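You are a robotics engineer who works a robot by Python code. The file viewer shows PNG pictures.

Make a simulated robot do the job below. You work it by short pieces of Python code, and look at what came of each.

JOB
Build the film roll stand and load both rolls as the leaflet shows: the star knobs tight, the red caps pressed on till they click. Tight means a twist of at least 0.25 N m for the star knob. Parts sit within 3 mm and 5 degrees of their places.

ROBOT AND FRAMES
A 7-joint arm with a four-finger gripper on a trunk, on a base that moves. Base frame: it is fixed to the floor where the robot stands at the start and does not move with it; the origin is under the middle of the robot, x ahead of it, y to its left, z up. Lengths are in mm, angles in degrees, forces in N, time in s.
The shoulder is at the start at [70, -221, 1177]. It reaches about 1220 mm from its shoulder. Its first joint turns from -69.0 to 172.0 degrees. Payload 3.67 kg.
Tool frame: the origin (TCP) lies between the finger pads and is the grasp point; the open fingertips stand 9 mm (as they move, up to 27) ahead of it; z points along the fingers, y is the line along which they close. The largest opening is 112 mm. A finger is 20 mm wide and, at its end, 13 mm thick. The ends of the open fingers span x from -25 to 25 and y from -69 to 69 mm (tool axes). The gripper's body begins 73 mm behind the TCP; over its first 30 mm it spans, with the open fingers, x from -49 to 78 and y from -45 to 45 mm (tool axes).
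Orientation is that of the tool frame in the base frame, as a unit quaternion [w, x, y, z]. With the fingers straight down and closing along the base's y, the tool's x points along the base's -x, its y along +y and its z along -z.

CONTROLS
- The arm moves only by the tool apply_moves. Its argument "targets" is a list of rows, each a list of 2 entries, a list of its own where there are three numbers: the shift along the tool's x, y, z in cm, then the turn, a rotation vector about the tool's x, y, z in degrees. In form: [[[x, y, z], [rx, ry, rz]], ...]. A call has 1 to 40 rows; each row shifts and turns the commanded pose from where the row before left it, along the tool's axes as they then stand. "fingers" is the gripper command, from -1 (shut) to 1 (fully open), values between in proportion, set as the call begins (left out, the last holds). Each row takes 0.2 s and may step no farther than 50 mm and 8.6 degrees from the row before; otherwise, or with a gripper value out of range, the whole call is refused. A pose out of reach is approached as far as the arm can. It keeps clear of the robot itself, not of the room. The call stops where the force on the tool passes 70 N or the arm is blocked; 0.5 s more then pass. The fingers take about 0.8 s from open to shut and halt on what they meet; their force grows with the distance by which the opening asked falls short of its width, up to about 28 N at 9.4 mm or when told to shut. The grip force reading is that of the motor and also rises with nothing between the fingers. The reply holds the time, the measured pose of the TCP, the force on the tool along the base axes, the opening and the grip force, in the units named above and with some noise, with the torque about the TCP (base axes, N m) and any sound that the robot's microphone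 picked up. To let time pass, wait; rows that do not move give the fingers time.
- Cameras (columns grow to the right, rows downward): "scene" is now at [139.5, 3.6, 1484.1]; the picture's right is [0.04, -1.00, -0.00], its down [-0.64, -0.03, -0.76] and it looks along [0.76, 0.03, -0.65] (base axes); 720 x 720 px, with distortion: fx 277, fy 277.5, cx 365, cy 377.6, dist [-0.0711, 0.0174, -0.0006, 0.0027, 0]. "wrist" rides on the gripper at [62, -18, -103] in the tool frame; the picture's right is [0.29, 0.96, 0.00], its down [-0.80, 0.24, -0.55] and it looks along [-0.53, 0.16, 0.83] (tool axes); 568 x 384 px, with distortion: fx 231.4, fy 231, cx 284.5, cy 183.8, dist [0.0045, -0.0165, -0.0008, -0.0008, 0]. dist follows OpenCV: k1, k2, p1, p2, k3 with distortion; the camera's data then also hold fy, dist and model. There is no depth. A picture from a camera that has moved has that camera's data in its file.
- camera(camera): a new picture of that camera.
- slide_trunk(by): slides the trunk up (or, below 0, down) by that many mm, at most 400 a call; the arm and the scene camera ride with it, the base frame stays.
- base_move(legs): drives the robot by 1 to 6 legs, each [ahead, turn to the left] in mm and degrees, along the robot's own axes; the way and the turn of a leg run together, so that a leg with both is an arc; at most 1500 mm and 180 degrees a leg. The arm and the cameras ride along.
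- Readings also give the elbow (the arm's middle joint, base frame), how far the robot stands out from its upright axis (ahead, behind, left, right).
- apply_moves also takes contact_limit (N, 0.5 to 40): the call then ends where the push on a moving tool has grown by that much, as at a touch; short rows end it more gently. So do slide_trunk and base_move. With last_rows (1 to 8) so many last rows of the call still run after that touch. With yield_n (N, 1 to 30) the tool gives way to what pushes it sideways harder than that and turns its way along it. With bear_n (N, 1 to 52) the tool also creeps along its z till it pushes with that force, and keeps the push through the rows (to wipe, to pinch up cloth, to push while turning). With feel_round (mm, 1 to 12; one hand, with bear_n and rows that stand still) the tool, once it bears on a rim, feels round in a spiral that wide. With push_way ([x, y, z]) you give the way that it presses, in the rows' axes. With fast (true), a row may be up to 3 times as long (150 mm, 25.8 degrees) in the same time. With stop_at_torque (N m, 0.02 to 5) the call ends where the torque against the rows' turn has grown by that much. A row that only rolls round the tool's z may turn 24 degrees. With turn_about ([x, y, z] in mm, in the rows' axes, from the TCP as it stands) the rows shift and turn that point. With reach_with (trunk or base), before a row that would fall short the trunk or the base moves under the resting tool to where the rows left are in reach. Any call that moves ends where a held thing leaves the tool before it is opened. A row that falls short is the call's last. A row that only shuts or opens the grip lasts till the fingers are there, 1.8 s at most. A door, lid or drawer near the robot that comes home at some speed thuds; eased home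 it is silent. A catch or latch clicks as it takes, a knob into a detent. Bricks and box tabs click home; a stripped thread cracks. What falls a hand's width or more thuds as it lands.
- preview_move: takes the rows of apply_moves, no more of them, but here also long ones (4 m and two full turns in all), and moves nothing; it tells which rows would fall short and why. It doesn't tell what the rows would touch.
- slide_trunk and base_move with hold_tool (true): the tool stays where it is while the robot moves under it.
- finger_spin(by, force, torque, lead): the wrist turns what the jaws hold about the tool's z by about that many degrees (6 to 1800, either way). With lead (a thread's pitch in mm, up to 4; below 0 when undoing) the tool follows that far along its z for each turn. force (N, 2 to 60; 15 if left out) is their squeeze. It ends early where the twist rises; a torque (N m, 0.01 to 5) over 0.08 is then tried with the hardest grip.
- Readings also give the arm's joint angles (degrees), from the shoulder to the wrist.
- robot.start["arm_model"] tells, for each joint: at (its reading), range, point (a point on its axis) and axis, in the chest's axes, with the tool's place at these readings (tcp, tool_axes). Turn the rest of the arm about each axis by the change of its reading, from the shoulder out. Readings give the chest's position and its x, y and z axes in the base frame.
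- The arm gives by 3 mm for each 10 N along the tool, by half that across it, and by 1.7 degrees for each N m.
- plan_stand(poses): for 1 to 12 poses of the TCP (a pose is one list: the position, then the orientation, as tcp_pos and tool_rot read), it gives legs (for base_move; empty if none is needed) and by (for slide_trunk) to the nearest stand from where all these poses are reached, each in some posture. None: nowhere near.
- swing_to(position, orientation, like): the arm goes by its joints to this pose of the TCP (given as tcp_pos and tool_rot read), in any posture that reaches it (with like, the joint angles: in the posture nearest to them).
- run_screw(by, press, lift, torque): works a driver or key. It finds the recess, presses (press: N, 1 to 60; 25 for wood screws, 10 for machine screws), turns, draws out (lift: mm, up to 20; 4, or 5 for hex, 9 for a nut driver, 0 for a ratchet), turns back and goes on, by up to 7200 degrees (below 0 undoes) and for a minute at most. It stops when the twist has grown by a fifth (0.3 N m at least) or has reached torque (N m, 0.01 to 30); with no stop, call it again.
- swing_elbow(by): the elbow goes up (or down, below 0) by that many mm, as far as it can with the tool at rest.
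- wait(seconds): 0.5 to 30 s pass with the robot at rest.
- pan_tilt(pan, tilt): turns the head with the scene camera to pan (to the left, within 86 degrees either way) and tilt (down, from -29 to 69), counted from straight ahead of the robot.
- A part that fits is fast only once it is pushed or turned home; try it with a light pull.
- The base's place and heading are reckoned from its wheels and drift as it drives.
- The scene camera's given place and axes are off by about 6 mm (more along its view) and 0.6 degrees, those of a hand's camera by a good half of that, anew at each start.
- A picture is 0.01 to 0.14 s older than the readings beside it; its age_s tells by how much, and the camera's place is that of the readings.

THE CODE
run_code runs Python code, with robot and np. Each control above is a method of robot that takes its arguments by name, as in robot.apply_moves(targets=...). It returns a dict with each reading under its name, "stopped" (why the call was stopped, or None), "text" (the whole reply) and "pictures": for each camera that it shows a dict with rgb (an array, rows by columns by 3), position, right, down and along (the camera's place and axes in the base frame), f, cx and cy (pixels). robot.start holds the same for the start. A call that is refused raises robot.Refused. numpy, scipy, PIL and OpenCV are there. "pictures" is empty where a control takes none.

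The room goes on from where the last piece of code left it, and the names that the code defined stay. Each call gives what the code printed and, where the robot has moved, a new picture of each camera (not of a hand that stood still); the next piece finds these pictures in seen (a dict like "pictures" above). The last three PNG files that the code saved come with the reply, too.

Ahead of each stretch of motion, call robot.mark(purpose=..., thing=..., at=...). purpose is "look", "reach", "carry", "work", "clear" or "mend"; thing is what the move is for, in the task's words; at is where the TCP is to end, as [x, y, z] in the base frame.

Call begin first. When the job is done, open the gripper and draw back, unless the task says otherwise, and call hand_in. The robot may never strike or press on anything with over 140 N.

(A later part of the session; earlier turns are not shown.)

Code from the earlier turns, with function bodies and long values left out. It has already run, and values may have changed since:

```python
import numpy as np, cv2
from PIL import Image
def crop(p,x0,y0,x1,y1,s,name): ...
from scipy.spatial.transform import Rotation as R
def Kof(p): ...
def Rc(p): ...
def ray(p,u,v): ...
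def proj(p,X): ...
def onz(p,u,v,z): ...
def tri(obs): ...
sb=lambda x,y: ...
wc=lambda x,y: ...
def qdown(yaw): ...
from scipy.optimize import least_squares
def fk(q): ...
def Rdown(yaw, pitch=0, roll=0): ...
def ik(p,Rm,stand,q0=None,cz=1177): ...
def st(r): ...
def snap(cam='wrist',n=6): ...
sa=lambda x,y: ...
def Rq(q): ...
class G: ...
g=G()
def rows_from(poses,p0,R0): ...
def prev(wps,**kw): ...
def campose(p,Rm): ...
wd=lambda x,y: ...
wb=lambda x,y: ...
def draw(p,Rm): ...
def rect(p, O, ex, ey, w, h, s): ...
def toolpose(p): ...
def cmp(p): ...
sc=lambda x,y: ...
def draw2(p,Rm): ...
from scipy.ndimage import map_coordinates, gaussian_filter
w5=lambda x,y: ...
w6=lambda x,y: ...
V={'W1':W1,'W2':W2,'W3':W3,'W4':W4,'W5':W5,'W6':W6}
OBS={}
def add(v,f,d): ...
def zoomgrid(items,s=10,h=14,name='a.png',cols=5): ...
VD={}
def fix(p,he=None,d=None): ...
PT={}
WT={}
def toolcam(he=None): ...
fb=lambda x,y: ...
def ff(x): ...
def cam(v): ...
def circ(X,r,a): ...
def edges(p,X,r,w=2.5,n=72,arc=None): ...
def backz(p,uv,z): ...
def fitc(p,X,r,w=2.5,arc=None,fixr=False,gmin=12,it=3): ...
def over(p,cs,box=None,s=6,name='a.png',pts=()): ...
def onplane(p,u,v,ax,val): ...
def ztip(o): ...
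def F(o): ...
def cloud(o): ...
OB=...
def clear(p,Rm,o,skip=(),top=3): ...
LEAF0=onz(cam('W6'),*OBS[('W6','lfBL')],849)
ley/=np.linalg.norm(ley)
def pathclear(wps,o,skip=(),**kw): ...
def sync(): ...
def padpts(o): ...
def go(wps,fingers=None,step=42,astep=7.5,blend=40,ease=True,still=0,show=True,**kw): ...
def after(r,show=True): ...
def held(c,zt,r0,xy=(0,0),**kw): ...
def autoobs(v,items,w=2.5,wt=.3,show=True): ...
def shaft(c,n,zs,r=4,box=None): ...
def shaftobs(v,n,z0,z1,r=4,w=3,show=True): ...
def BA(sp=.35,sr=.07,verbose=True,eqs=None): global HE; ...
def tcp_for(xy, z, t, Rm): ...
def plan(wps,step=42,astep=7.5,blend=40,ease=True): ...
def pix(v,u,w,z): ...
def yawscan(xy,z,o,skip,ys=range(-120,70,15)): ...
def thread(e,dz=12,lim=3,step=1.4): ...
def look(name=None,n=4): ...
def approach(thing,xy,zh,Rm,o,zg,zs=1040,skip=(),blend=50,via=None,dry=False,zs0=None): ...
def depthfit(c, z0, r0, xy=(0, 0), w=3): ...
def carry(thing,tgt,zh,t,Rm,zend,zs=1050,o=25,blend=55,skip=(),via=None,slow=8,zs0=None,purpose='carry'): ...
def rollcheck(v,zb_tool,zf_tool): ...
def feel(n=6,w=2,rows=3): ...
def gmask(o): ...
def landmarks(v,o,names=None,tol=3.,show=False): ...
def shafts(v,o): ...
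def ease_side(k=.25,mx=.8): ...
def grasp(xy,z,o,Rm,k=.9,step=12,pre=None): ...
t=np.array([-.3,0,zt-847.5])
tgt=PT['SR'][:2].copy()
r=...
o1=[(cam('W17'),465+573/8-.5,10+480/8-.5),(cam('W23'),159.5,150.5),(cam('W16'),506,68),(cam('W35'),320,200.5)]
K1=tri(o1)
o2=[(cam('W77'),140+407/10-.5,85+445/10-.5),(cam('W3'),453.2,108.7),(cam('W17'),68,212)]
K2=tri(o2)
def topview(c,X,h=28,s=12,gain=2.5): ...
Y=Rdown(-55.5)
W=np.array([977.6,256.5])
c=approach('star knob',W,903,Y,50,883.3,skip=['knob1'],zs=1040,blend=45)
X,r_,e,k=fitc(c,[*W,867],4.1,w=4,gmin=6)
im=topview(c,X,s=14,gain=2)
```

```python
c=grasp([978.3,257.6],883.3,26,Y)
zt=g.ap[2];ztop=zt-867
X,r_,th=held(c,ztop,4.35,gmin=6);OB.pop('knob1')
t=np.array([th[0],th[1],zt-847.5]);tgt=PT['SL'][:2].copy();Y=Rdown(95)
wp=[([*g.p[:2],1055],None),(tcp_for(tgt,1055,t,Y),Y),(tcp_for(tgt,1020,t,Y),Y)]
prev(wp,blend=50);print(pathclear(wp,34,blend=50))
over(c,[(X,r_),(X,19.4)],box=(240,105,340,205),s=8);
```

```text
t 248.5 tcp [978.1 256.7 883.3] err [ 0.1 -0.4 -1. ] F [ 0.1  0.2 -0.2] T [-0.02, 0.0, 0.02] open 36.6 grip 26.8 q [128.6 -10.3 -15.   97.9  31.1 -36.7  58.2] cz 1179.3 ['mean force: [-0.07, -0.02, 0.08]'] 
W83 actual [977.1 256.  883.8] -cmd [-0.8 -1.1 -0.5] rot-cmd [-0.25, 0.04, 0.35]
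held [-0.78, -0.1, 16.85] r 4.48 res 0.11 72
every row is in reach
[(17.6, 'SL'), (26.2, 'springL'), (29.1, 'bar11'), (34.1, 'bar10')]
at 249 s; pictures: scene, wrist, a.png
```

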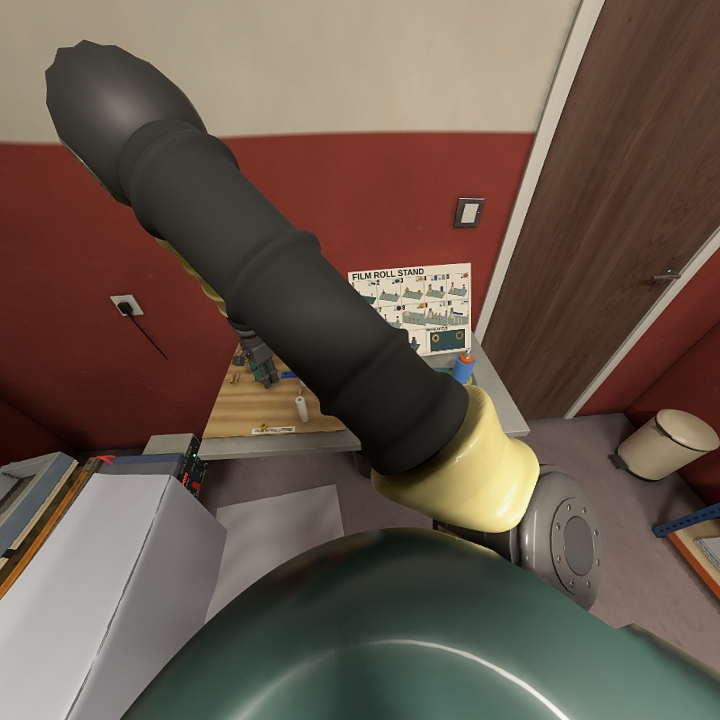

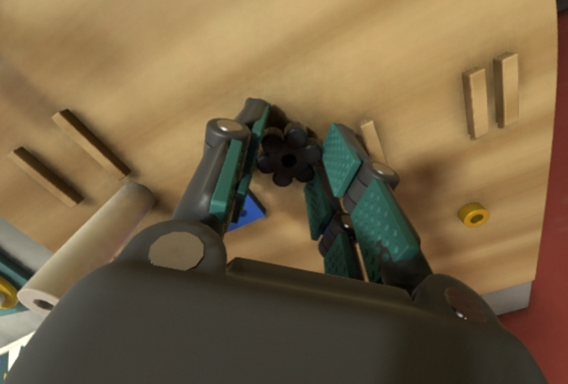

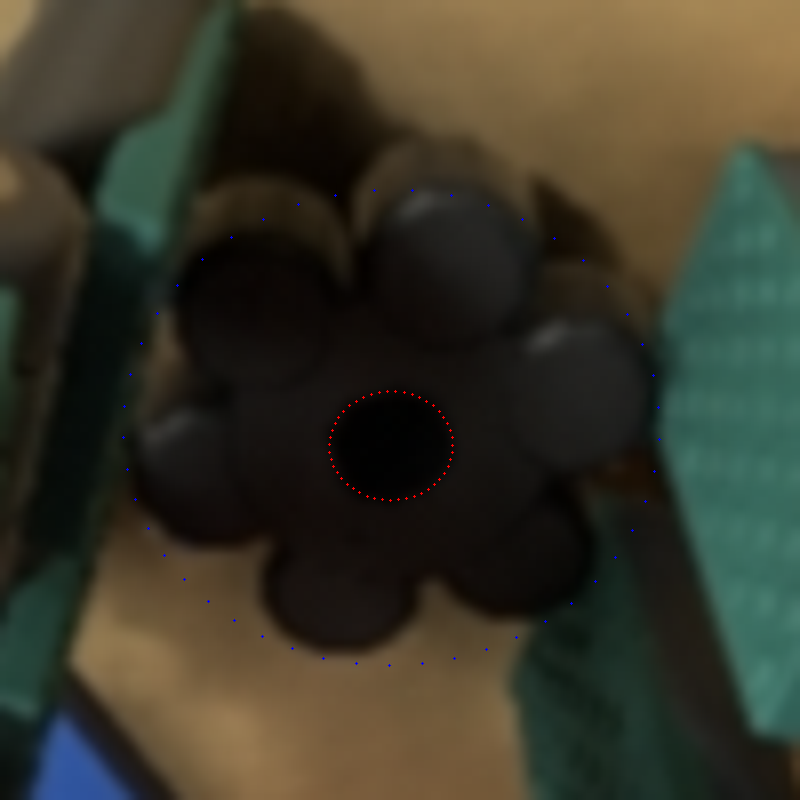

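```python
c=carry('star knob',tgt,981+t[2]+3,t,Y,1012,zs=1055,o=36,blend=50)
X,r_,th=held(c,ztop,4.4,gmin=6);t[:2]=th[:2]
print('miss',tgt-(g.ap+g.aR@t)[:2])
Xr,rr,e,k=fitc(c,[*tgt,939],28.85,w=4,arc=(190,340),fixr=True);print('roll',Xr,e,k,'miss by roll',Xr[:2]-(g.ap+g.aR@t)[:2])
Xc_,rr,e,k=fitc(c,[*tgt,947],20.95,w=4,arc=(215,320),fixr=True);print('cone',Xc_,e,k,'miss by cone',Xc_[:2]-(g.ap+g.aR@t)[:2])
Xf,rr,e,k=fitc(c,[*tgt,857],40.3,w=4,arc=(190,340),fixr=True);print('flange',Xf,e,k,'miss by flange',Xf[:2]-(g.ap+g.aR@t)[:2])
over(c,[(X,r_),(Xr,28.85),(Xc_,21),(Xf,40.3)],box=(235,50,345,195),s=7);
```

```text
path [(24.5, 'SL'), (29.1, 'bar11'), (34.1, 'bar10'), (34.6, 'springL')]
t 255.6 tcp [ 894.7 -102.  1020.5] err [-1.3  0.5  0.2] F [-0.7  0.2 -0.5] T [0.01, -0.04, 0.02] open 36.6 grip 27.4 q [166.9  31.4 -22.9 121.3 -37.6 -39.  -65.5] cz 1179.7  
W84 actual [ 896.3 -101.  1019.1] -cmd [ 0.3  1.5 -1.2] rot-cmd [-0.16, 0.04, 0.1]
held [-0.59, 0.28, 16.84] r 4.88 res 0.17 66
miss [ 0.1 -1.2]
roll [ 897.4 -100.2  939. ] 0.07604319969749795 69 miss by roll [1.4 0.3]
cone [ 898.1 -100.   947. ] 0.06884882066179543 59 miss by cone [2.1 0.5]
flange [897.8 -99.1 857. ] 0.09517585440696053 72 miss by flange [1.9 1.4]
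at 256 s; pictures: scene, wrist, a.png
```

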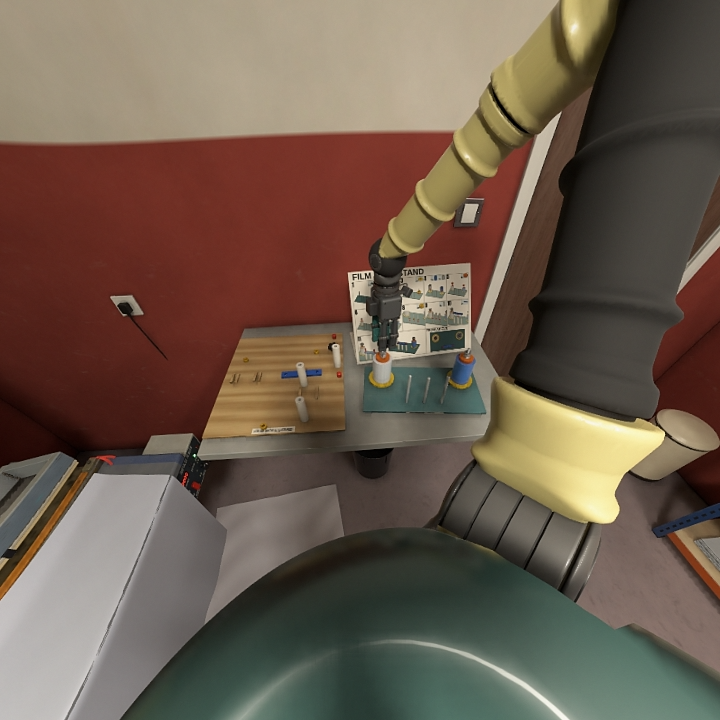

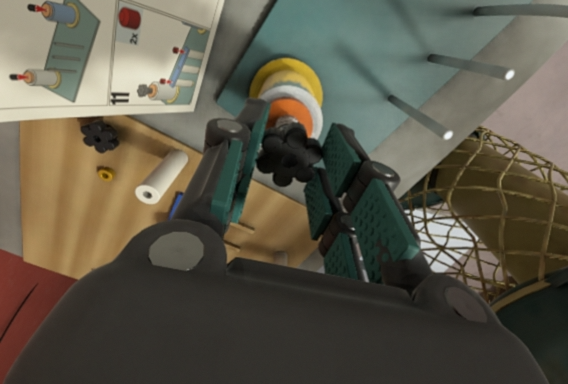

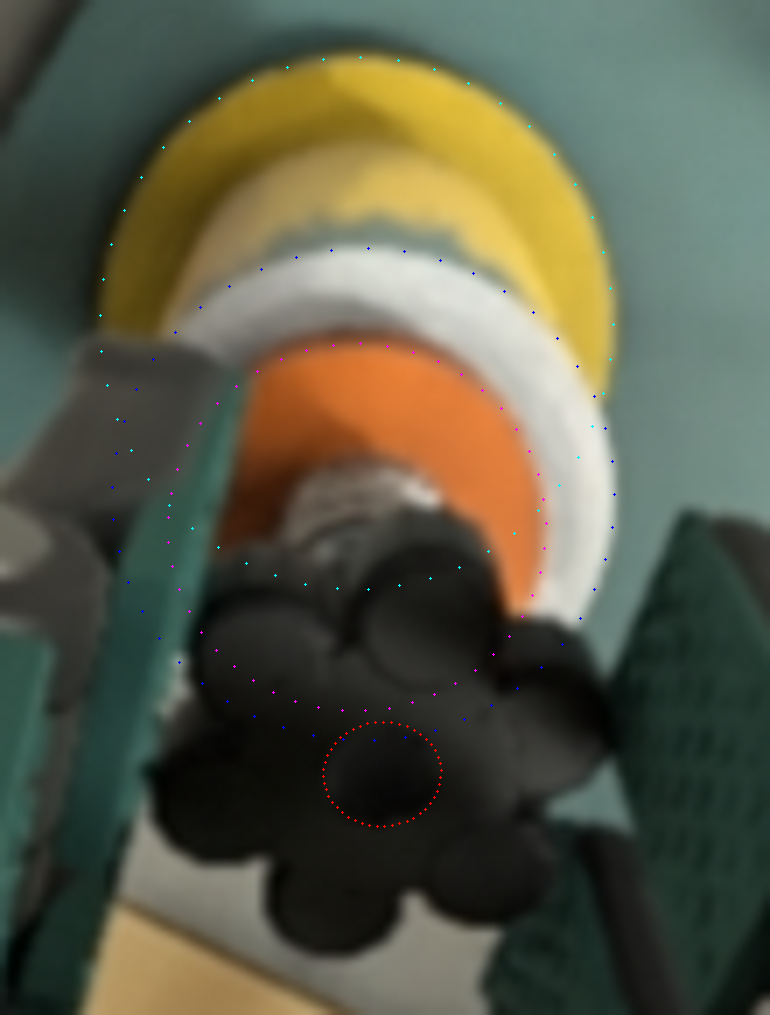

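```python
def refine(o,show=True):
    v=g.v;L_=landmarks(v,o,tol=3.5);S_=shafts(v,o);p=V[v]
    def f(d):
        c=fix(p,None,d);out=[(proj(c,PT[n])[0]-uv)/.35 for n,uv in L_.items()]
        for n,uv in S_.items():
            o_,dd=ray(c,*uv);h=PT[n]-o_;nn=np.array([-h[1],h[0]]);nn/=np.linalg.norm(nn);out.append([dd[:2]@nn*231/.3])
        return np.concatenate(out+[d[:3]/.9,d[3:]/.08])
    s=least_squares(f,np.zeros(6),loss='soft_l1',f_scale=2);d=s.x;VD[v]=d
    for n,uv in L_.items():OBS[(v,n)]=uv;WT[(v,n)]=.3
    Rd=R.from_rotvec(np.radians(d[3:])).as_matrix();C=p['position'];ap=C+d[:3]+Rd@(g.ap-C);aR=Rd@g.aR
    if show:print('refine',list(L_),list(S_),'d',np.round(d,2).tolist(),'sd',np.round(np.sqrt(np.diag(np.linalg.inv(s.jac.T@s.jac)))[:3],2).tolist(),'res',np.round(np.abs(s.fun[:-6]).max(),1) if len(s.fun)>6 else None,'tcp',ap)
    return ap,aR
t[:2]=[-.75,0]
ap,aR=refine(36);print('miss',tgt-(ap+aR@t)[:2]);print([l for l in g.r['text'].split('\n') if 'allow' in l])
```

```text
refine ['collar2'] ['P1', 'P2'] d [-0.87, -1.69, -0.28, -0.05, 0.04, 0.06] sd [0.63, 0.43, 0.66] res 0.5 tcp [ 895.3 -102.8 1018.8]
miss [0.8 0.4]
["joints allow a turn about the tool's z of: [330.0, -110.0]"]
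at 256 s; pictures: none, as the robot has not moved
```

```python
r=thread([1.0,.4],14,lim=4,step=1.0)
c=look();ap,aR=refine(36);print('knob foot z',ap[2]-t[2],'miss',tgt-(ap+aR@t)[:2])
Xc_,rr,e,k=fitc(c,[*tgt,947],20.95,w=4,arc=(215,320),fixr=True);print('cone',Xc_,e,k,'miss by cone',Xc_[:2]-(g.ap+g.aR@t)[:2])
```

```text
t 258.7 tcp [ 897.4 -101.4 1010.1] err [0.4 0.7 1.2] F [ 2.1  1.5 -2.1] T [0.09, 0.01, 0.0] open 36.6 grip 27.7 q [165.8  31.7 -22.8 121.4 -37.9 -37.8 -65.3] cz 1179.6 ["stopped in row 13: the force on the tool changed by as much as was asked; the commanded pose now lies on the row's line, as far along as the tool got"] 
W85 actual [ 898.3  -99.9 1008.9] -cmd [ 1.4  2.2 -0. ] rot-cmd [0.02, 0.17, 0.19]
refine ['collar2'] ['P1', 'P2'] d [-1.02, -1.5, -0.41, -0.05, 0.04, 0.05] sd [0.63, 0.42, 0.66] res 0.6 tcp [ 897.2 -101.5 1008.4]
knob foot z 972.1056468254619 miss [-1. -1.]
cone [ 900.1 -101.8  947. ] 0.13641678575542748 68 miss by cone [ 1.9 -2.7]
at 259 s; pictures: scene, wrist
```

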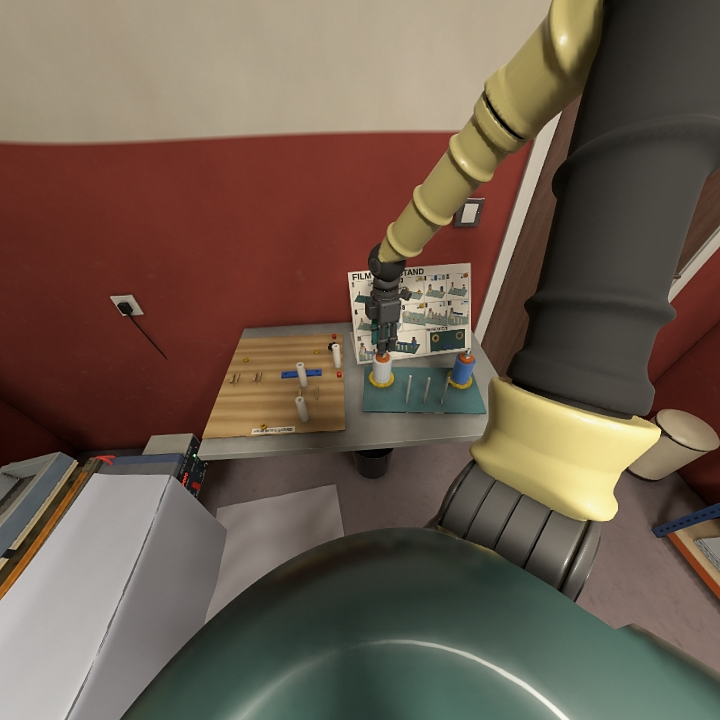

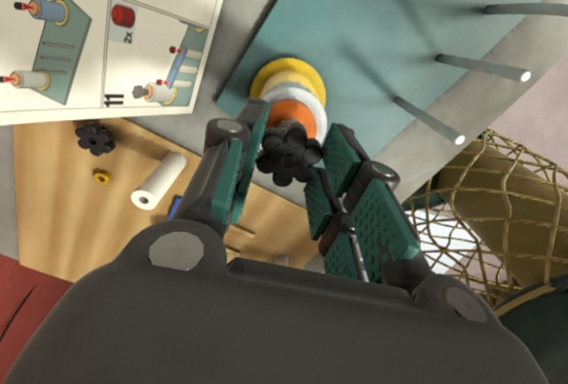

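```python
robot.mark(purpose='work',thing='star knob',at=[*tgt,1004])
def yaw_of(Rm): return np.degrees(np.arctan2(-Rm[1,0],-Rm[0,0]))
def turn(deg,lead=1.25,per=20,tq=None,t=(0,0),shift=(0,0,0),fingers=None):
    n=int(np.ceil(abs(deg)/per));c0=g.p+g.R@np.array([t[0],t[1],0]);poses=[]
    for i in range(1,n+1):
        a=deg*i/n;Rm=g.R@R.from_euler('z',a,degrees=True).as_matrix()
        poses.append((c0+np.array(shift)*min(1,i/2)+g.R[:,2]*lead*a/360-Rm@np.array([t[0],t[1],0]),Rm))
    kw={} if tq is None else dict(stop_at_torque=tq)
    if fingers is not None: kw['fingers']=fingers
    r=robot.apply_moves(targets=rows_from(poses,g.p,g.R),**kw)
    if r['stopped']:
        Rm=Rq(r['tool_rot']);import re
        k=int(re.search(r'row (\d+)',r['stopped']).group(1))-1
        dz=np.degrees(R.from_matrix(poses[k][1].T@Rm).as_rotvec())[2]
        g.p=poses[k][0];g.R=poses[k][1]@R.from_euler('z',dz,degrees=True).as_matrix()
    else: g.p,g.R=poses[-1]
    after(r);return r
def turn_safe(*a,**k):
    try: return turn(*a,**k)
    except robot.Refused as e: print('refused',e)
r=turn_safe(240,1.25,20,.3,t=(0,0),shift=(.3,.25,0))
c=look();print(yaw_of(g.aR),[l for l in g.r['text'].split('\n') if 'allow' in l])
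```

```text
t 261.6 tcp [ 896.5 -101.4 1007.8] err [-0.8  0.5 -0.3] F [-0.3  6.  -2.6] T [0.2, 0.04, 0.02] open 36.6 grip 27.4 q [136.9  -8.  -50.2 121.4  54.3 -46.7  94.1] cz 1179.7  
W86 actual [ 896.   -99.7 1007.7] -cmd [-1.3  2.2 -0.4] rot-cmd [0.06, -0.21, -0.11]
-145.11107762536443 ["joints allow a turn about the tool's z of: [90.0, -350.0]"]
at 262 s; pictures: scene, wrist
```

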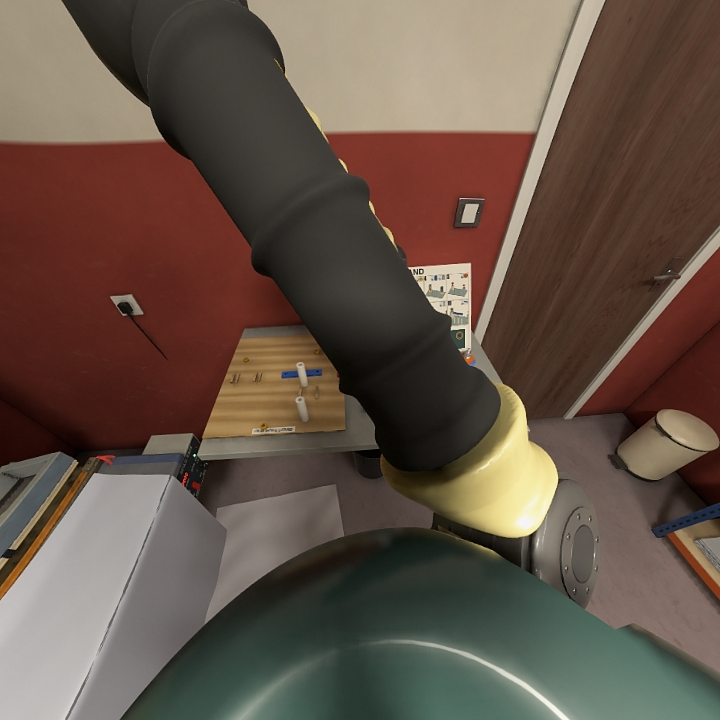

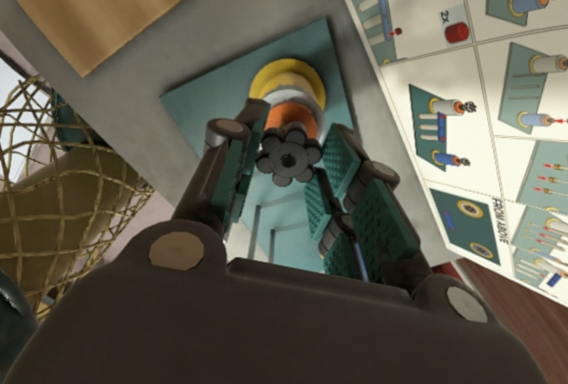

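```python
r=go([(g.p+[-.3,.75,-.4],None)],show=False)
r=robot.finger_spin(by=1440,force=20,torque=.4,lead=1.25);after(r);print(r['text'])
c=look()
```

```text
t 328.1 tcp [ 897.2 -100.  1008. ] err [0.2 1.1 0.3] F [ 0.   0.2 -0.4] T [0.0, -0.01, 0.0] open 54.3 grip 0.1 q [131.9 -11.7 -55.  121.6  61.1 -52.2 158.6] cz 1180.1 ['mean force: [0.03, -0.31, -0.5]', 'fingers rolled: 1150.0', 'strokes: 7'] 
time: 328.1
tcp_pos: [897.2, -100.0, 1008.0]
tool_rot: [-0.002, 0.954, -0.301, 0.004]
ft_force: [0.0, 0.2, -0.4]
mean force: [0.03, -0.31, -0.5]
ft_torque: [0.0, -0.01, 0.0]
opening: 54.3
grip_force: 0.1
joint angles: [131.9, -11.7, -55.0, 121.6, 61.1, -52.2, 158.6]
elbow: [651.1, 204.9, 1505.7]
trunk travel left (down, up): [-628.0, 212.0]
robot x, y, heading: [174.1, 94.0, 30.1]
stands out: [591.0, 280.0, 300.0, 606.0]
chest position: [172.5, 93.0, 1180.1]
chest axes: [[0.8624, 0.5062, -0.0002], [-0.5062, 0.8624, 0.0003], [0.0003, -0.0002, 1.0]]
head pan, tilt: [-45.0, 45.0]
fingers rolled: 1150.0
strokes: 7
W87 actual [ 895.7  -98.8 1007.1] -cmd [-1.3  2.3 -0.6] rot-cmd [0.49, -0.16, -69.84]
at 328 s; pictures: scene, wrist
```

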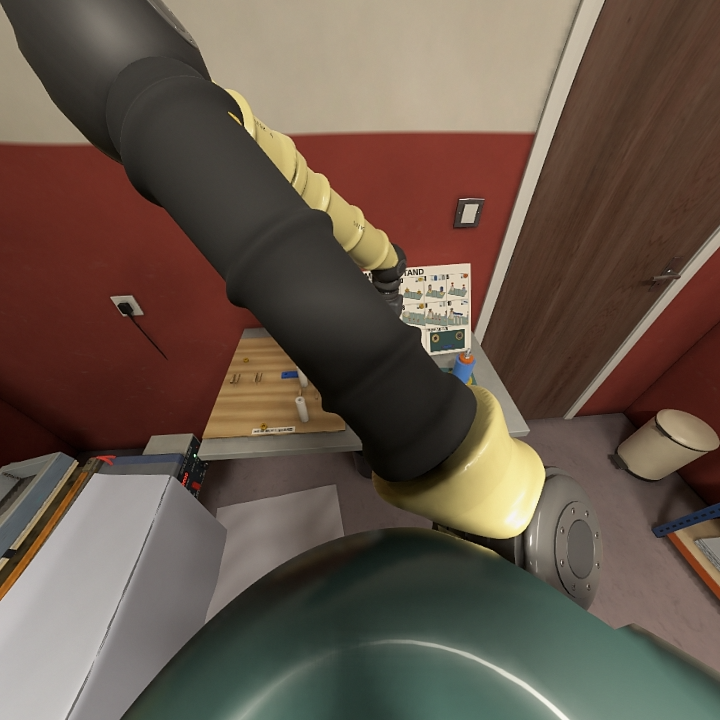

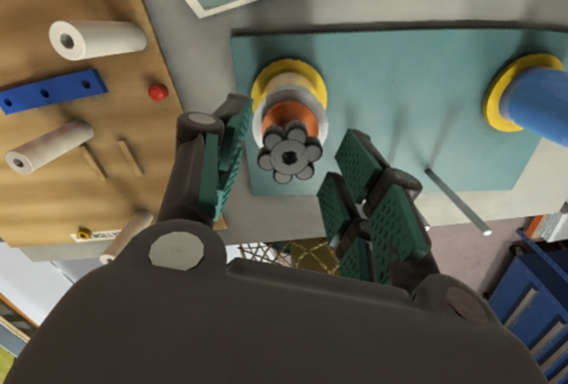

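```python
print(g.r['stopped'],{k:v for k,v in g.r.items() if k not in('text','pictures')}.keys())
ims=[]
for v in['W85','W86','W87']:
    ims.append(np.clip(np.array(Image.fromarray(V[v]['rgb']).crop((240,80,340,200)).resize((500,600),Image.LANCZOS)).astype(float)*1.6,0,255).astype(np.uint8))
Image.fromarray(np.hstack(ims)).save('a.png')
X,r_,th=held(c,17.5,4.4,gmin=6,w=4)
Xc_,rr,e,k=fitc(c,[*g.ap[:2],939],28.85,w=4,arc=(-90,20),fixr=True);print('roll',Xc_,e,k,g.aR.T@(Xc_-g.ap))
```

```text
None dict_keys(['stopped', 'time', 'tcp_pos', 'tool_rot', 'ft_force', 'mean force', 'ft_torque', 'opening', 'grip_force', 'joint angles', 'elbow', 'trunk travel left (down, up)', 'robot x, y, heading', 'stands out', 'chest position', 'chest axes', 'head pan, tilt', 'fingers rolled', 'strokes'])
held [0.73, -0.13, 17.5] r 4.52 res 0.16 72
roll [895.1 -99.5 939. ] 0.06575532682506768 54 [-0.3  1.4 68.1]
at 328 s; pictures: a.png
```

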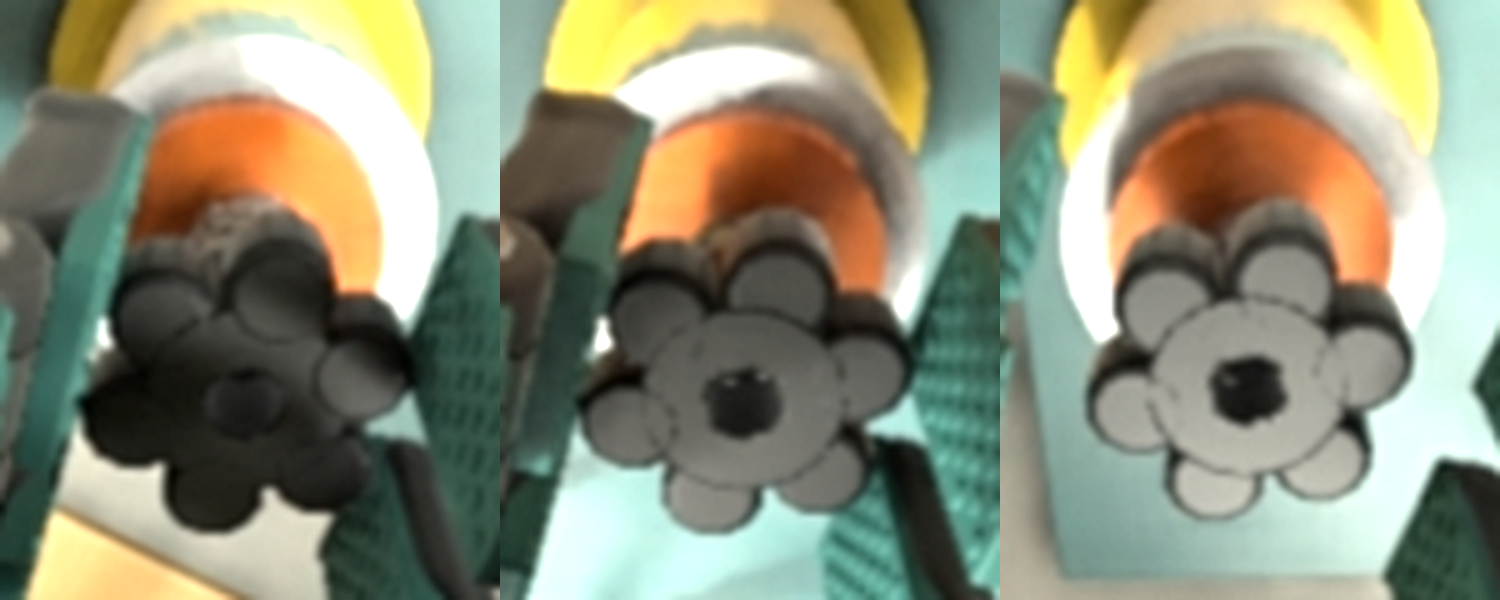

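```python
def knobfit(v,z0,ang0=0):
    p=dict(V[v]);tc=toolcam();p.update({k:tc[k] for k in('position','right','down','along')})
    im=gaussian_filter(np.log(p['rgb'].astype(float).mean(2)+8),.6);gy,gx=np.gradient(im)
    def outline(x):
        Q=[];N=[]
        for k in range(6):
            a=np.radians(x[3]+60*k);cx,cy=x[0]+13.7*np.cos(a),x[1]+13.7*np.sin(a)
            for b in a+np.radians(np.arange(-80,81,8)):
                if np.cos(b)*.96-np.sin(b)*.28<.15: Q.append((cx+5.6*np.cos(b),cy+5.6*np.sin(b),x[2]));N.append((np.cos(b),np.sin(b),0))
        return np.array(Q),np.array(N)
    def sc(x):
        Q,N=outline(x);q=proj(p,Q);n=proj(p,Q+.1*N)-q;n/=np.linalg.norm(n,axis=1)[:,None]
        gg=map_coordinates(gx,q[:,::-1].T,order=3)*n[:,0]+map_coordinates(gy,q[:,::-1].T,order=3)*n[:,1];return -np.mean(np.tanh(np.clip(gg,0,None)*4))
    from scipy.optimize import minimize
    best=min((minimize(sc,[0,0,z0+dz,a],method='Nelder-Mead',options=dict(initial_simplex=np.array([0,0,z0+dz,a])+np.vstack([np.zeros(4),np.diag([.7,.7,1.5,3])]),xatol=.02,fatol=1e-4)) for dz in(-1,2,5) for a in(ang0-6,ang0,ang0+6)),key=lambda s:s.fun)
    return np.round(best.x,2),round(best.fun,2)
for v in['W83','W85','W86','W87']:print(v,knobfit(v,17),toolpose(V[v])[0])
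```

```text
W83 (array([ 1.6, -0.7, 13.9, -0.5]), np.float64(-0.84)) [977.1 256.  883.8]
W85 (array([ 1.3, -0.7, 14.6,  0.8]), np.float64(-0.88)) [ 898.3  -99.9 1008.9]
W86 (array([ 1.3, -0.7, 13.8, -0.3]), np.float64(-0.73)) [ 896.   -99.7 1007.7]
W87 (array([ 1.7, -0.6, 16. ,  0.2]), np.float64(-0.61)) [ 895.7  -98.8 1007.1]
at 328 s; pictures: none, as the robot has not moved
```

```python
g.R=g.R@R.from_euler('z',70,degrees=True).as_matrix()
r=go([(g.p+[0,0,-3],None)],show=False)
r=robot.finger_spin(by=900,force=20,torque=.4,lead=1.25);after(r);print(r['text'])
c=look();print(knobfit(g.v,15),yaw_of(g.aR))
```

```text
t 350.6 tcp [ 896.9 -102.1 1004.9] err [-0.1 -1.   0.2] F [-0.9 -0.6 -0.7] T [-0.05, 0.04, 0.0] open 54.3 grip 0.1 q [151.9   9.3 -35.5 121.2  18.8 -32.4  48.9] cz 1180.1 ['mean force: [-0.16, 0.34, -0.19]', 'fingers rolled: 86.0', 'strokes: 3', 'stopped: the twist at the wrist rose to the torque asked for'] 
time: 350.6
tcp_pos: [896.9, -102.1, 1004.9]
tool_rot: [-0.007, 0.574, 0.819, 0.004]
ft_force: [-0.9, -0.6, -0.7]
mean force: [-0.16, 0.34, -0.19]
ft_torque: [-0.05, 0.04, 0.0]
opening: 54.3
grip_force: 0.1
joint angles: [151.9, 9.3, -35.5, 121.2, 18.8, -32.4, 48.9]
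elbow: [628.5, -20.4, 1615.3]
trunk travel left (down, up): [-629.0, 211.0]
robot x, y, heading: [174.1, 94.0, 30.1]
stands out: [594.0, 280.0, 300.0, 608.0]
chest position: [172.6, 92.8, 1180.1]
chest axes: [[0.8624, 0.5063, -0.0002], [-0.5063, 0.8624, 0.0005], [0.0004, -0.0003, 1.0]]
head pan, tilt: [-45.0, 45.0]
fingers rolled: 86.0
strokes: 3
stopped: the twist at the wrist rose to the torque asked for
W88 actual [ 895.9 -101.4 1005.1] -cmd [-1.1 -0.3  0.4] rot-cmd [0.82, -1.18, 144.99]
(array([ 1.9, -0.6, 14.4,  1.9]), np.float64(-0.96)) -70.00830282974016
at 351 s; pictures: scene, wrist
```

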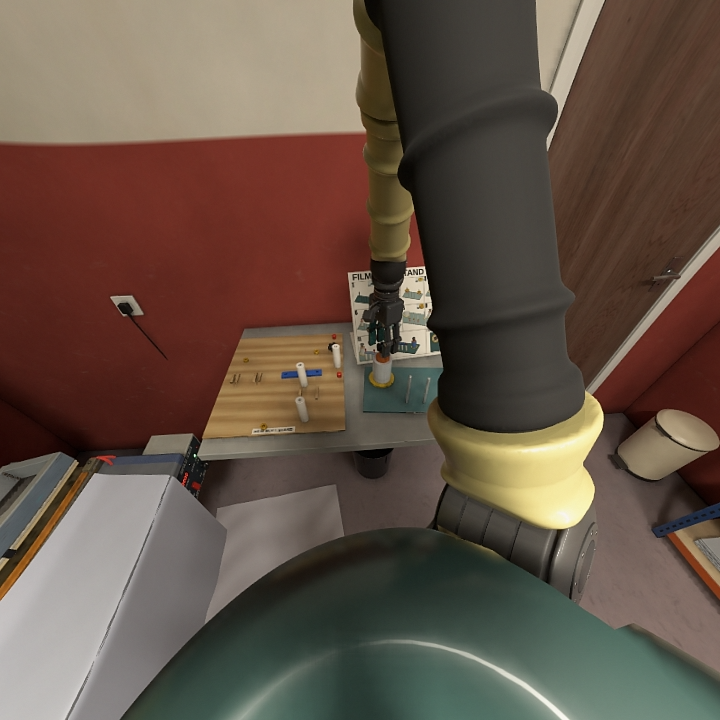

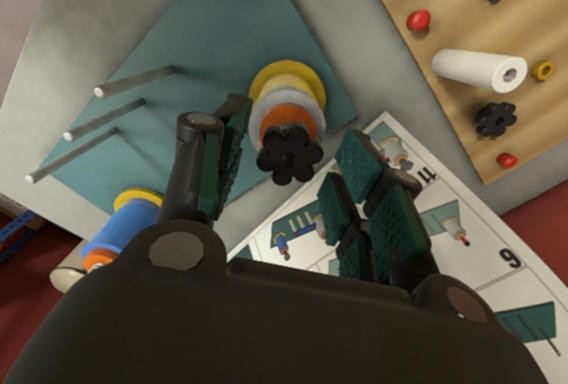

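```python
g.R=R.from_euler('z',yaw_of(g.aR)-yaw_of(g.R),degrees=True).as_matrix()@g.R;g.last=39
OB['knobL']=[*PT['SL'][:2],19.5,988]
robot.mark(purpose='clear',thing='star knob',at=[*g.p[:2],1040])
r=go([(g.p+[0,0,35],None)],step=25,ease=False);c=look()
print(np.degrees(R.from_matrix(g.mR@g.R.T).as_rotvec()).round(2).tolist())
yawscan([1086.8,22],883.3,50,['knob2'],[-80.7,-20.7,39.3])
for y in[-80.7,-20.7]:print(y,[clear([1086.8,22,z],Rdown(y),50,['knob2'],2) for z in(883,920,960,1000,1040)])
```

```text
t 351.6 tcp [ 896.8 -102.4 1038.9] err [-0.2 -1.3 -0.8] F [-0.7  0.4 -0.2] T [0.0, 0.03, 0.0] open 54.3 grip 0.0 q [154.4   7.2 -36.9 120.7  18.2 -36.3  49.3] cz 1180.1  
W89 actual [ 896.3 -103.7 1038.9] -cmd [-0.7 -2.6 -0.8] rot-cmd [0.9, 0.31, 0.11]
[0.84, 0.39, -0.04]
[(-80.7, (17.0, 'leaflet')), (-20.7, (9.7, 'collar2')), (39.3, (0.3, 'leaflet'))]
-80.7 [[(17.0, 'leaflet'), (19.9, 'red2')], [(21.5, 'leaflet'), (29.7, 'roller3')], [(26.6, 'leaflet'), (37.2, 'roller3')], [(31.7, 'leaflet'), (56.1, 'roller3')], [(36.9, 'leaflet'), (90.1, 'roller3')]]
-20.7 [[(9.6, 'collar2'), (23.3, 'leaflet')], [(17.8, 'leaflet'), (39.9, 'collar2')], [(12.6, 'leaflet'), (45.8, 'roller3')], [(18.3, 'leaflet'), (62.2, 'roller3')], [(23.8, 'leaflet'), (94.0, 'roller3')]]
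at 352 s; pictures: scene, wrist
```

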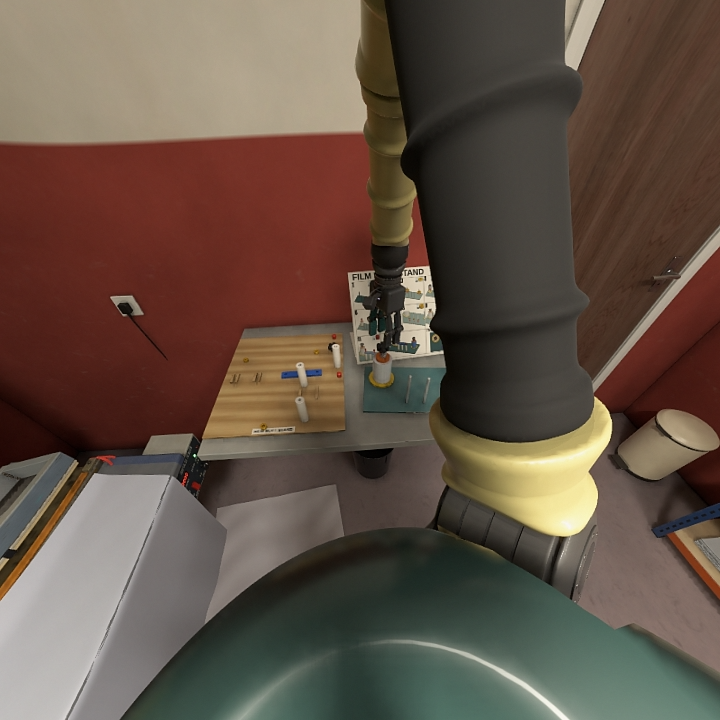

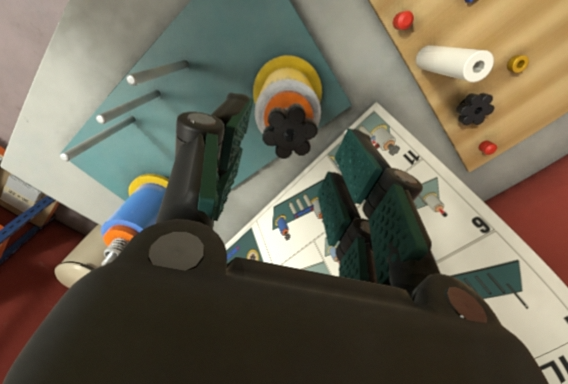

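```python
g.R=R.from_matrix(np.array([g.aR,g.mR])).mean().as_matrix();g.p=(g.ap+g.mp)/2
crop(V['W77'],0,0,160,130,5,'a.png');crop(V['W56'],0,160,130,330,5,'b.png');crop(V['W55'],0,130,130,300,5,'c.png')
print(onz(cam('W77'),10,80,845),onz(cam('W77'),137,0,845),onz(cam('W77'),47,118,847.5))
print([ (LEAF0+ley*b).round(0).tolist() for b in(0,100,200,290)])
```

```text
[1177.   -56.9  845. ] [1069.2  -43.5  845. ] [1175.2  -26.8  847.5]
[[989.0, -46.0, 849.0], [1037.0, -50.0, 937.0], [1084.0, -53.0, 1025.0], [1127.0, -56.0, 1104.0]]
at 352 s; pictures: a.png, b.png, c.png
```

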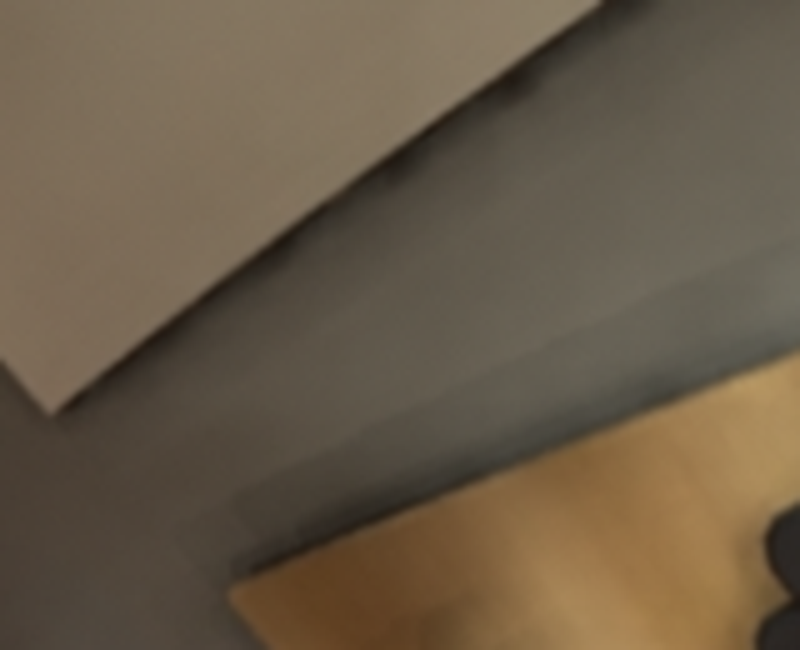

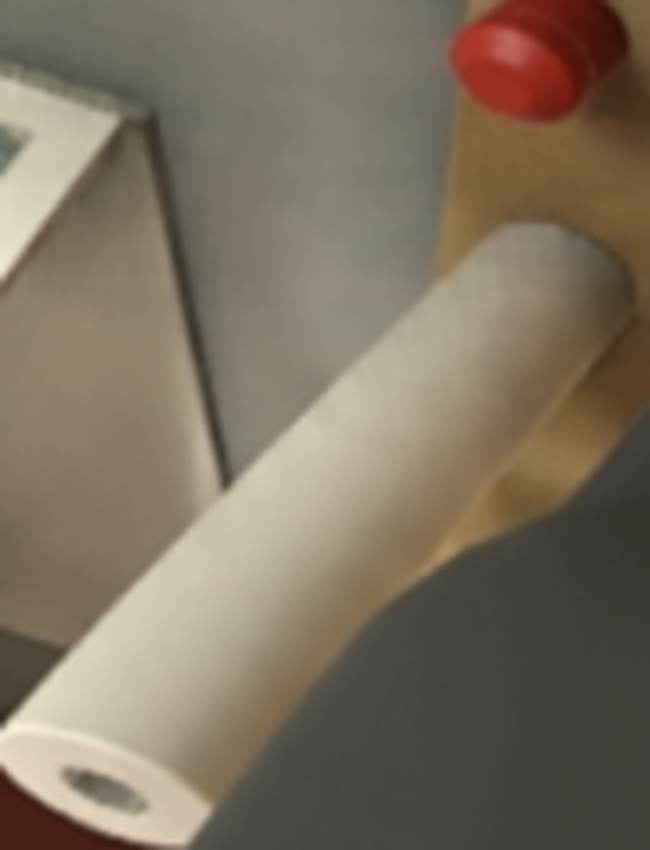

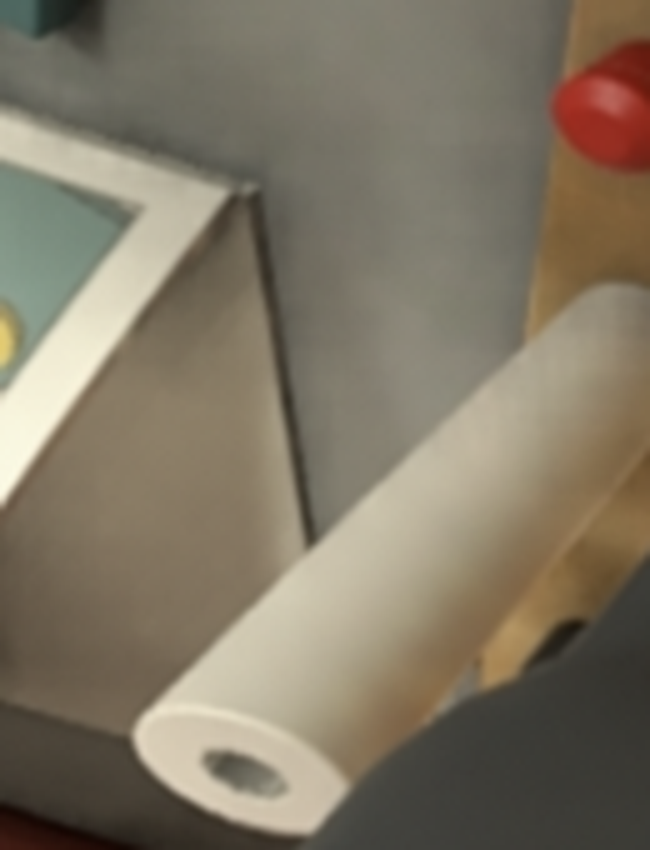

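```python
Y=Rdown(-80.7);W=np.array([1086.8,22])
robot.mark(purpose='reach',thing='star knob',at=[*W,883.3])
wp=[([1010,28,1030],Y),([1086.8,26,1000],Y),([*W,904],Y)]
pc=pathclear(wp,54,blend=50,ease='soft',step=35);print(pc);assert pc[0][0]>12
r=go(wp,fingers=F(50),blend=50,ease='soft',step=35);g.last=0
c=look()
X,r_,e,k=fitc(c,[*W,867],4.3,w=5,gmin=6);print(X,r_,e,k,'in tool',g.aR.T@(X-g.ap))
im=topview(c,X,s=12,gain=2)
for a in np.radians(-80.7+60*np.arange(6)):cv2.circle(im,(int(336-12*13.7*np.sin(a)),int(336-12*13.7*np.cos(a))),int(5.7*12),(255,0,0),1)
Image.fromarray(im).save('a.png')
```

```text
[(13.7, 'knob2'), (19.4, 'leaflet'), (22.1, 'knobL'), (24.1, 'red2')]
t 354.8 tcp [1089.    23.3  904.9] err [2.2 1.3 0.9] F [0.  0.4 0.4] T [-0.03, 0.02, -0.05] open 49.4 grip 0.0 q [127.4   6.5 -27.9  91.9  28.1 -40.9  66.9] cz 1180.1  
W90 actual [1086.6   21.3  905.2] -cmd [-0.2 -0.7  1.2] rot-cmd [-0.12, -0.11, -0.09]
[1085.4   20.3  867. ] 4.458364102243444 0.07548235944431969 72 in tool [-0.7 -1.4 38.2]
at 355 s; pictures: scene, wrist, a.png
```

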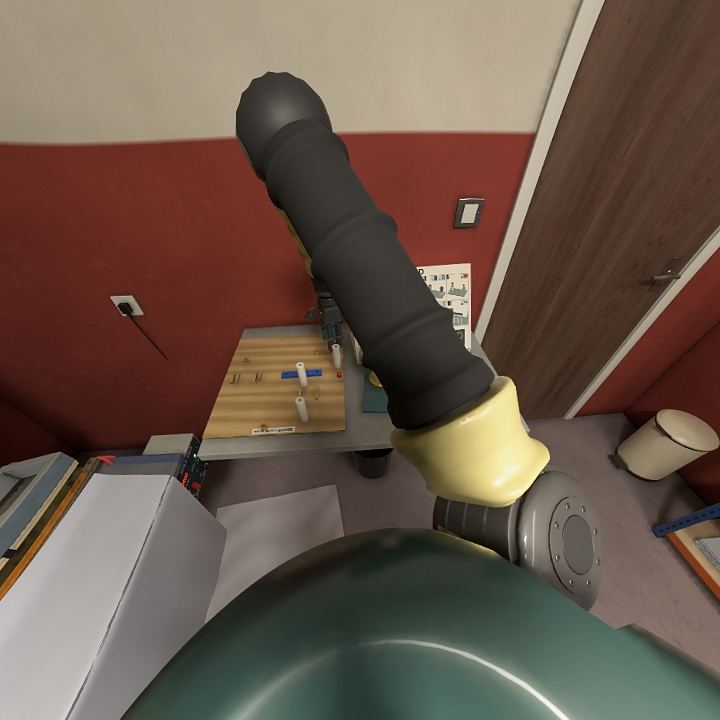

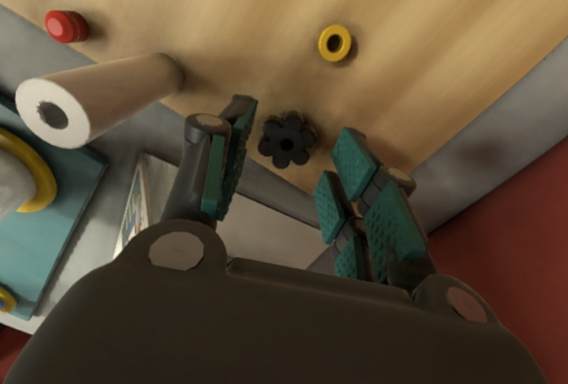

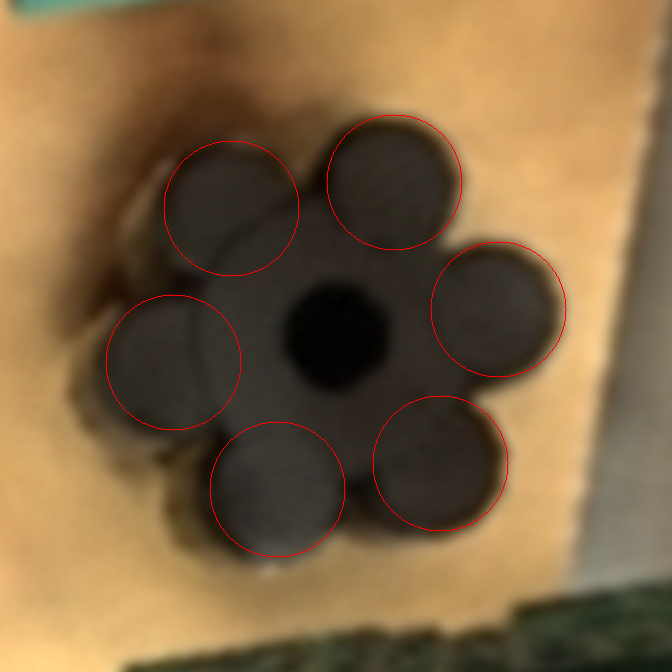

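```python
c=grasp(X[:2]+[0,.3],884,26,Y)
zt=g.ap[2];ztop=zt-867
X,r_,th=held(c,ztop,4.4,gmin=6);OB.pop('knob2');print(knobfit(g.v,14))
t=np.array([th[0],th[1],zt-847.5]);tgt=PT['SR'][:2].copy();Y0=Y;Y=Rdown(-12)
c=carry('star knob',tgt,981+t[2]+3,t,Y,1008,zs=1060,zs0=1010,o=36,blend=50,via=[([985,15,1060],Rdown(-65))])
ap,aR=refine(36);print('miss by readings',tgt-(g.ap+g.aR@t)[:2],'refined',tgt-(ap+aR@t)[:2]);print(knobfit(g.v,14))
Xc_,rr,e,k=fitc(c,[*tgt,939],20.95,w=4,arc=(125,225),fixr=True);print('cone foot',Xc_,e,k,'miss by cone',Xc_[:2]-(g.ap+g.aR@t)[:2])
Xf,rr,e,k=fitc(c,[*tgt,857],40.3,w=4,arc=(95,265),fixr=True);print('flange',Xf,e,k,'miss by flange',Xf[:2]-(g.ap+g.aR@t)[:2])
over(c,[(g.ap+g.aR@[t[0],t[1],ztop],4.4),(Xc_,21),(Xf,40.3)],box=(235,50,345,195),s=6);
```

```text
t 356.9 tcp [1087.    22.5  885.4] err [1.4 1.2 2.5] F [ 0.3 -0.4  1. ] T [-0.01, 0.01, 0.03] open 36.3 grip 27.8 q [126.    7.2 -27.1  91.8  28.4 -39.4  66.6] cz 1180.1 ['mean force: [-0.04, -0.05, 0.14]'] 
W91 actual [1085.5   21.6  884. ] -cmd [-0.1  0.4  1. ] rot-cmd [-0.1, -0.12, -0.15]
held [0.25, -0.28, 16.95] r 4.49 res 0.1 72
(array([ 2. , -0.8, 15.2,  0.3]), np.float64(-0.85))
path [(19.2, 'leaflet'), (24.7, 'SR'), (32.3, 'roller3'), (32.9, 'red2')]
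t 362.1 tcp [ 827.7 -339.5 1018.9] err [ 0.2  2.  -1.6] F [ 0.2  0.3 -0.1] T [0.03, 0.0, -0.03] open 36.3 grip 28.1 q [160.2  19.7 -59.5 120.9  14.  -33.  -30.4] cz 1179.8  
W92 actual [ 828.9 -340.2 1020.4] -cmd [ 1.4  1.3 -0. ] rot-cmd [-0.0, -0.19, -0.14]
refine ['P3'] ['P1', 'P2', 'P3'] d [-1.77, 0.03, 0.17, 0.0, 0.01, 0.01] sd [0.32, 0.54, 0.77] res 0.9 tcp [ 827.1 -340.1 1020.6]
miss by readings [-1.5 -1.3] refined [ 0.3 -1.4]
(array([ 2.5, -0.8, 14. ,  0.2]), np.float64(-0.84))
cone foot [ 829.7 -342.5  939. ] 0.10339440909859832 71 miss by cone [ 1.  -2.1]
flange [ 829.5 -341.7  857. ] 0.07203987907553255 72 miss by flange [ 0.8 -1.3]
at 362 s; pictures: scene, wrist, a.png
```

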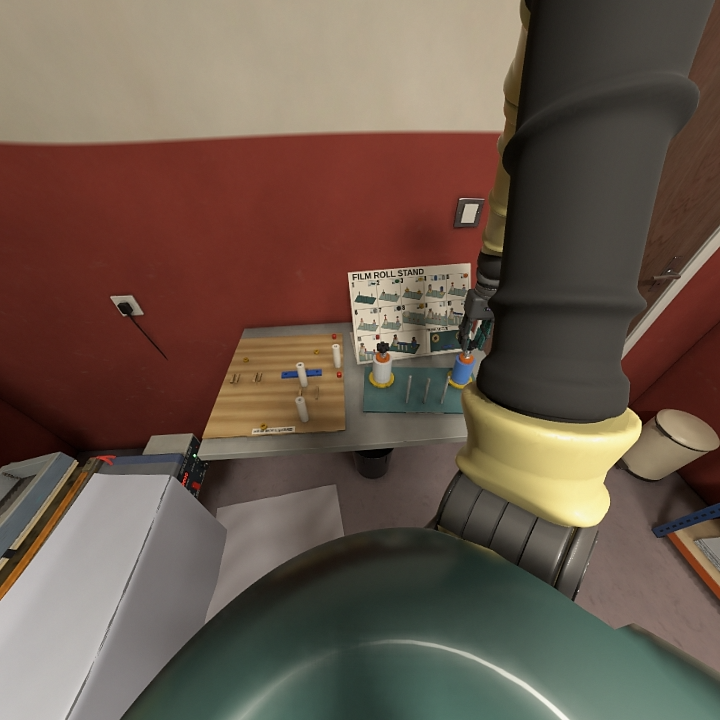

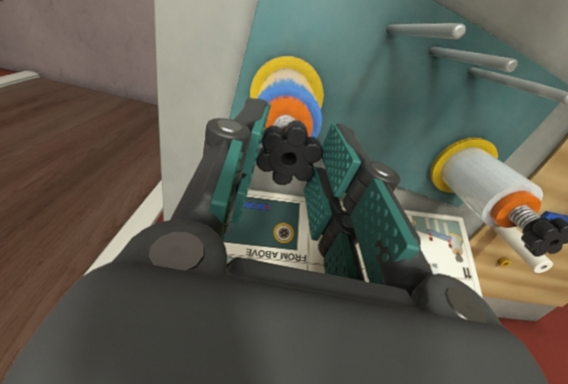

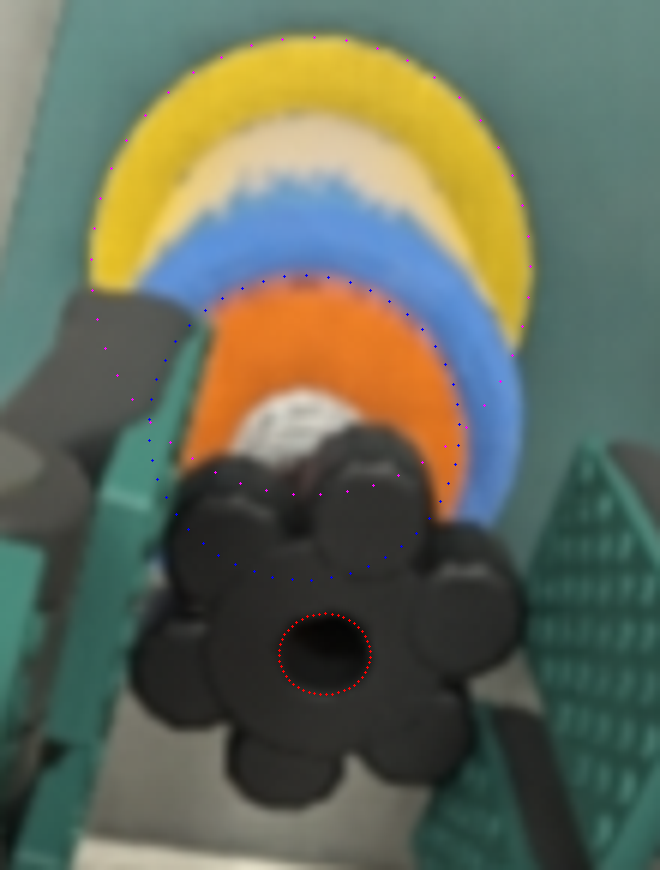

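```python
r=thread([.5,-1.5],16,lim=4,step=1.0)
c=look();ap,aR=refine(36);print('knob foot z',ap[2]-t[2],'miss',tgt-(ap+aR@t)[:2]);print([l for l in g.r['text'].split('\n') if 'allow' in l])
```

```text
t 364.0 tcp [ 826.3 -342.1 1018.5] err [-1.7  0.9 -0.1] F [0.6 0.5 0.5] T [-0.02, -0.05, -0.02] open 36.3 grip 27.7 q [160.2  20.  -59.6 120.9  14.  -32.7 -30.5] cz 1179.8 ["stopped in row 7: the force on the tool changed by as much as was asked; the commanded pose now lies on the row's line, as far along as the tool got"] 
W93 actual [ 826.9 -341.  1018.6] -cmd [-1.1  1.9 -0. ] rot-cmd [-0.07, -0.33, -0.2]
refine [] ['P1', 'P2', 'P3'] d [-0.31, -0.0, -0.0, -0.0, 0.01, 0.01] sd [0.38, 0.86, 0.9] res 0.1 tcp [ 826.6 -341.  1018.6]
knob foot z 982.1025925233538 miss [ 0.7 -0.4]
["joints allow a turn about the tool's z of: [250.0, -160.0]"]
at 364 s; pictures: scene, wrist
```

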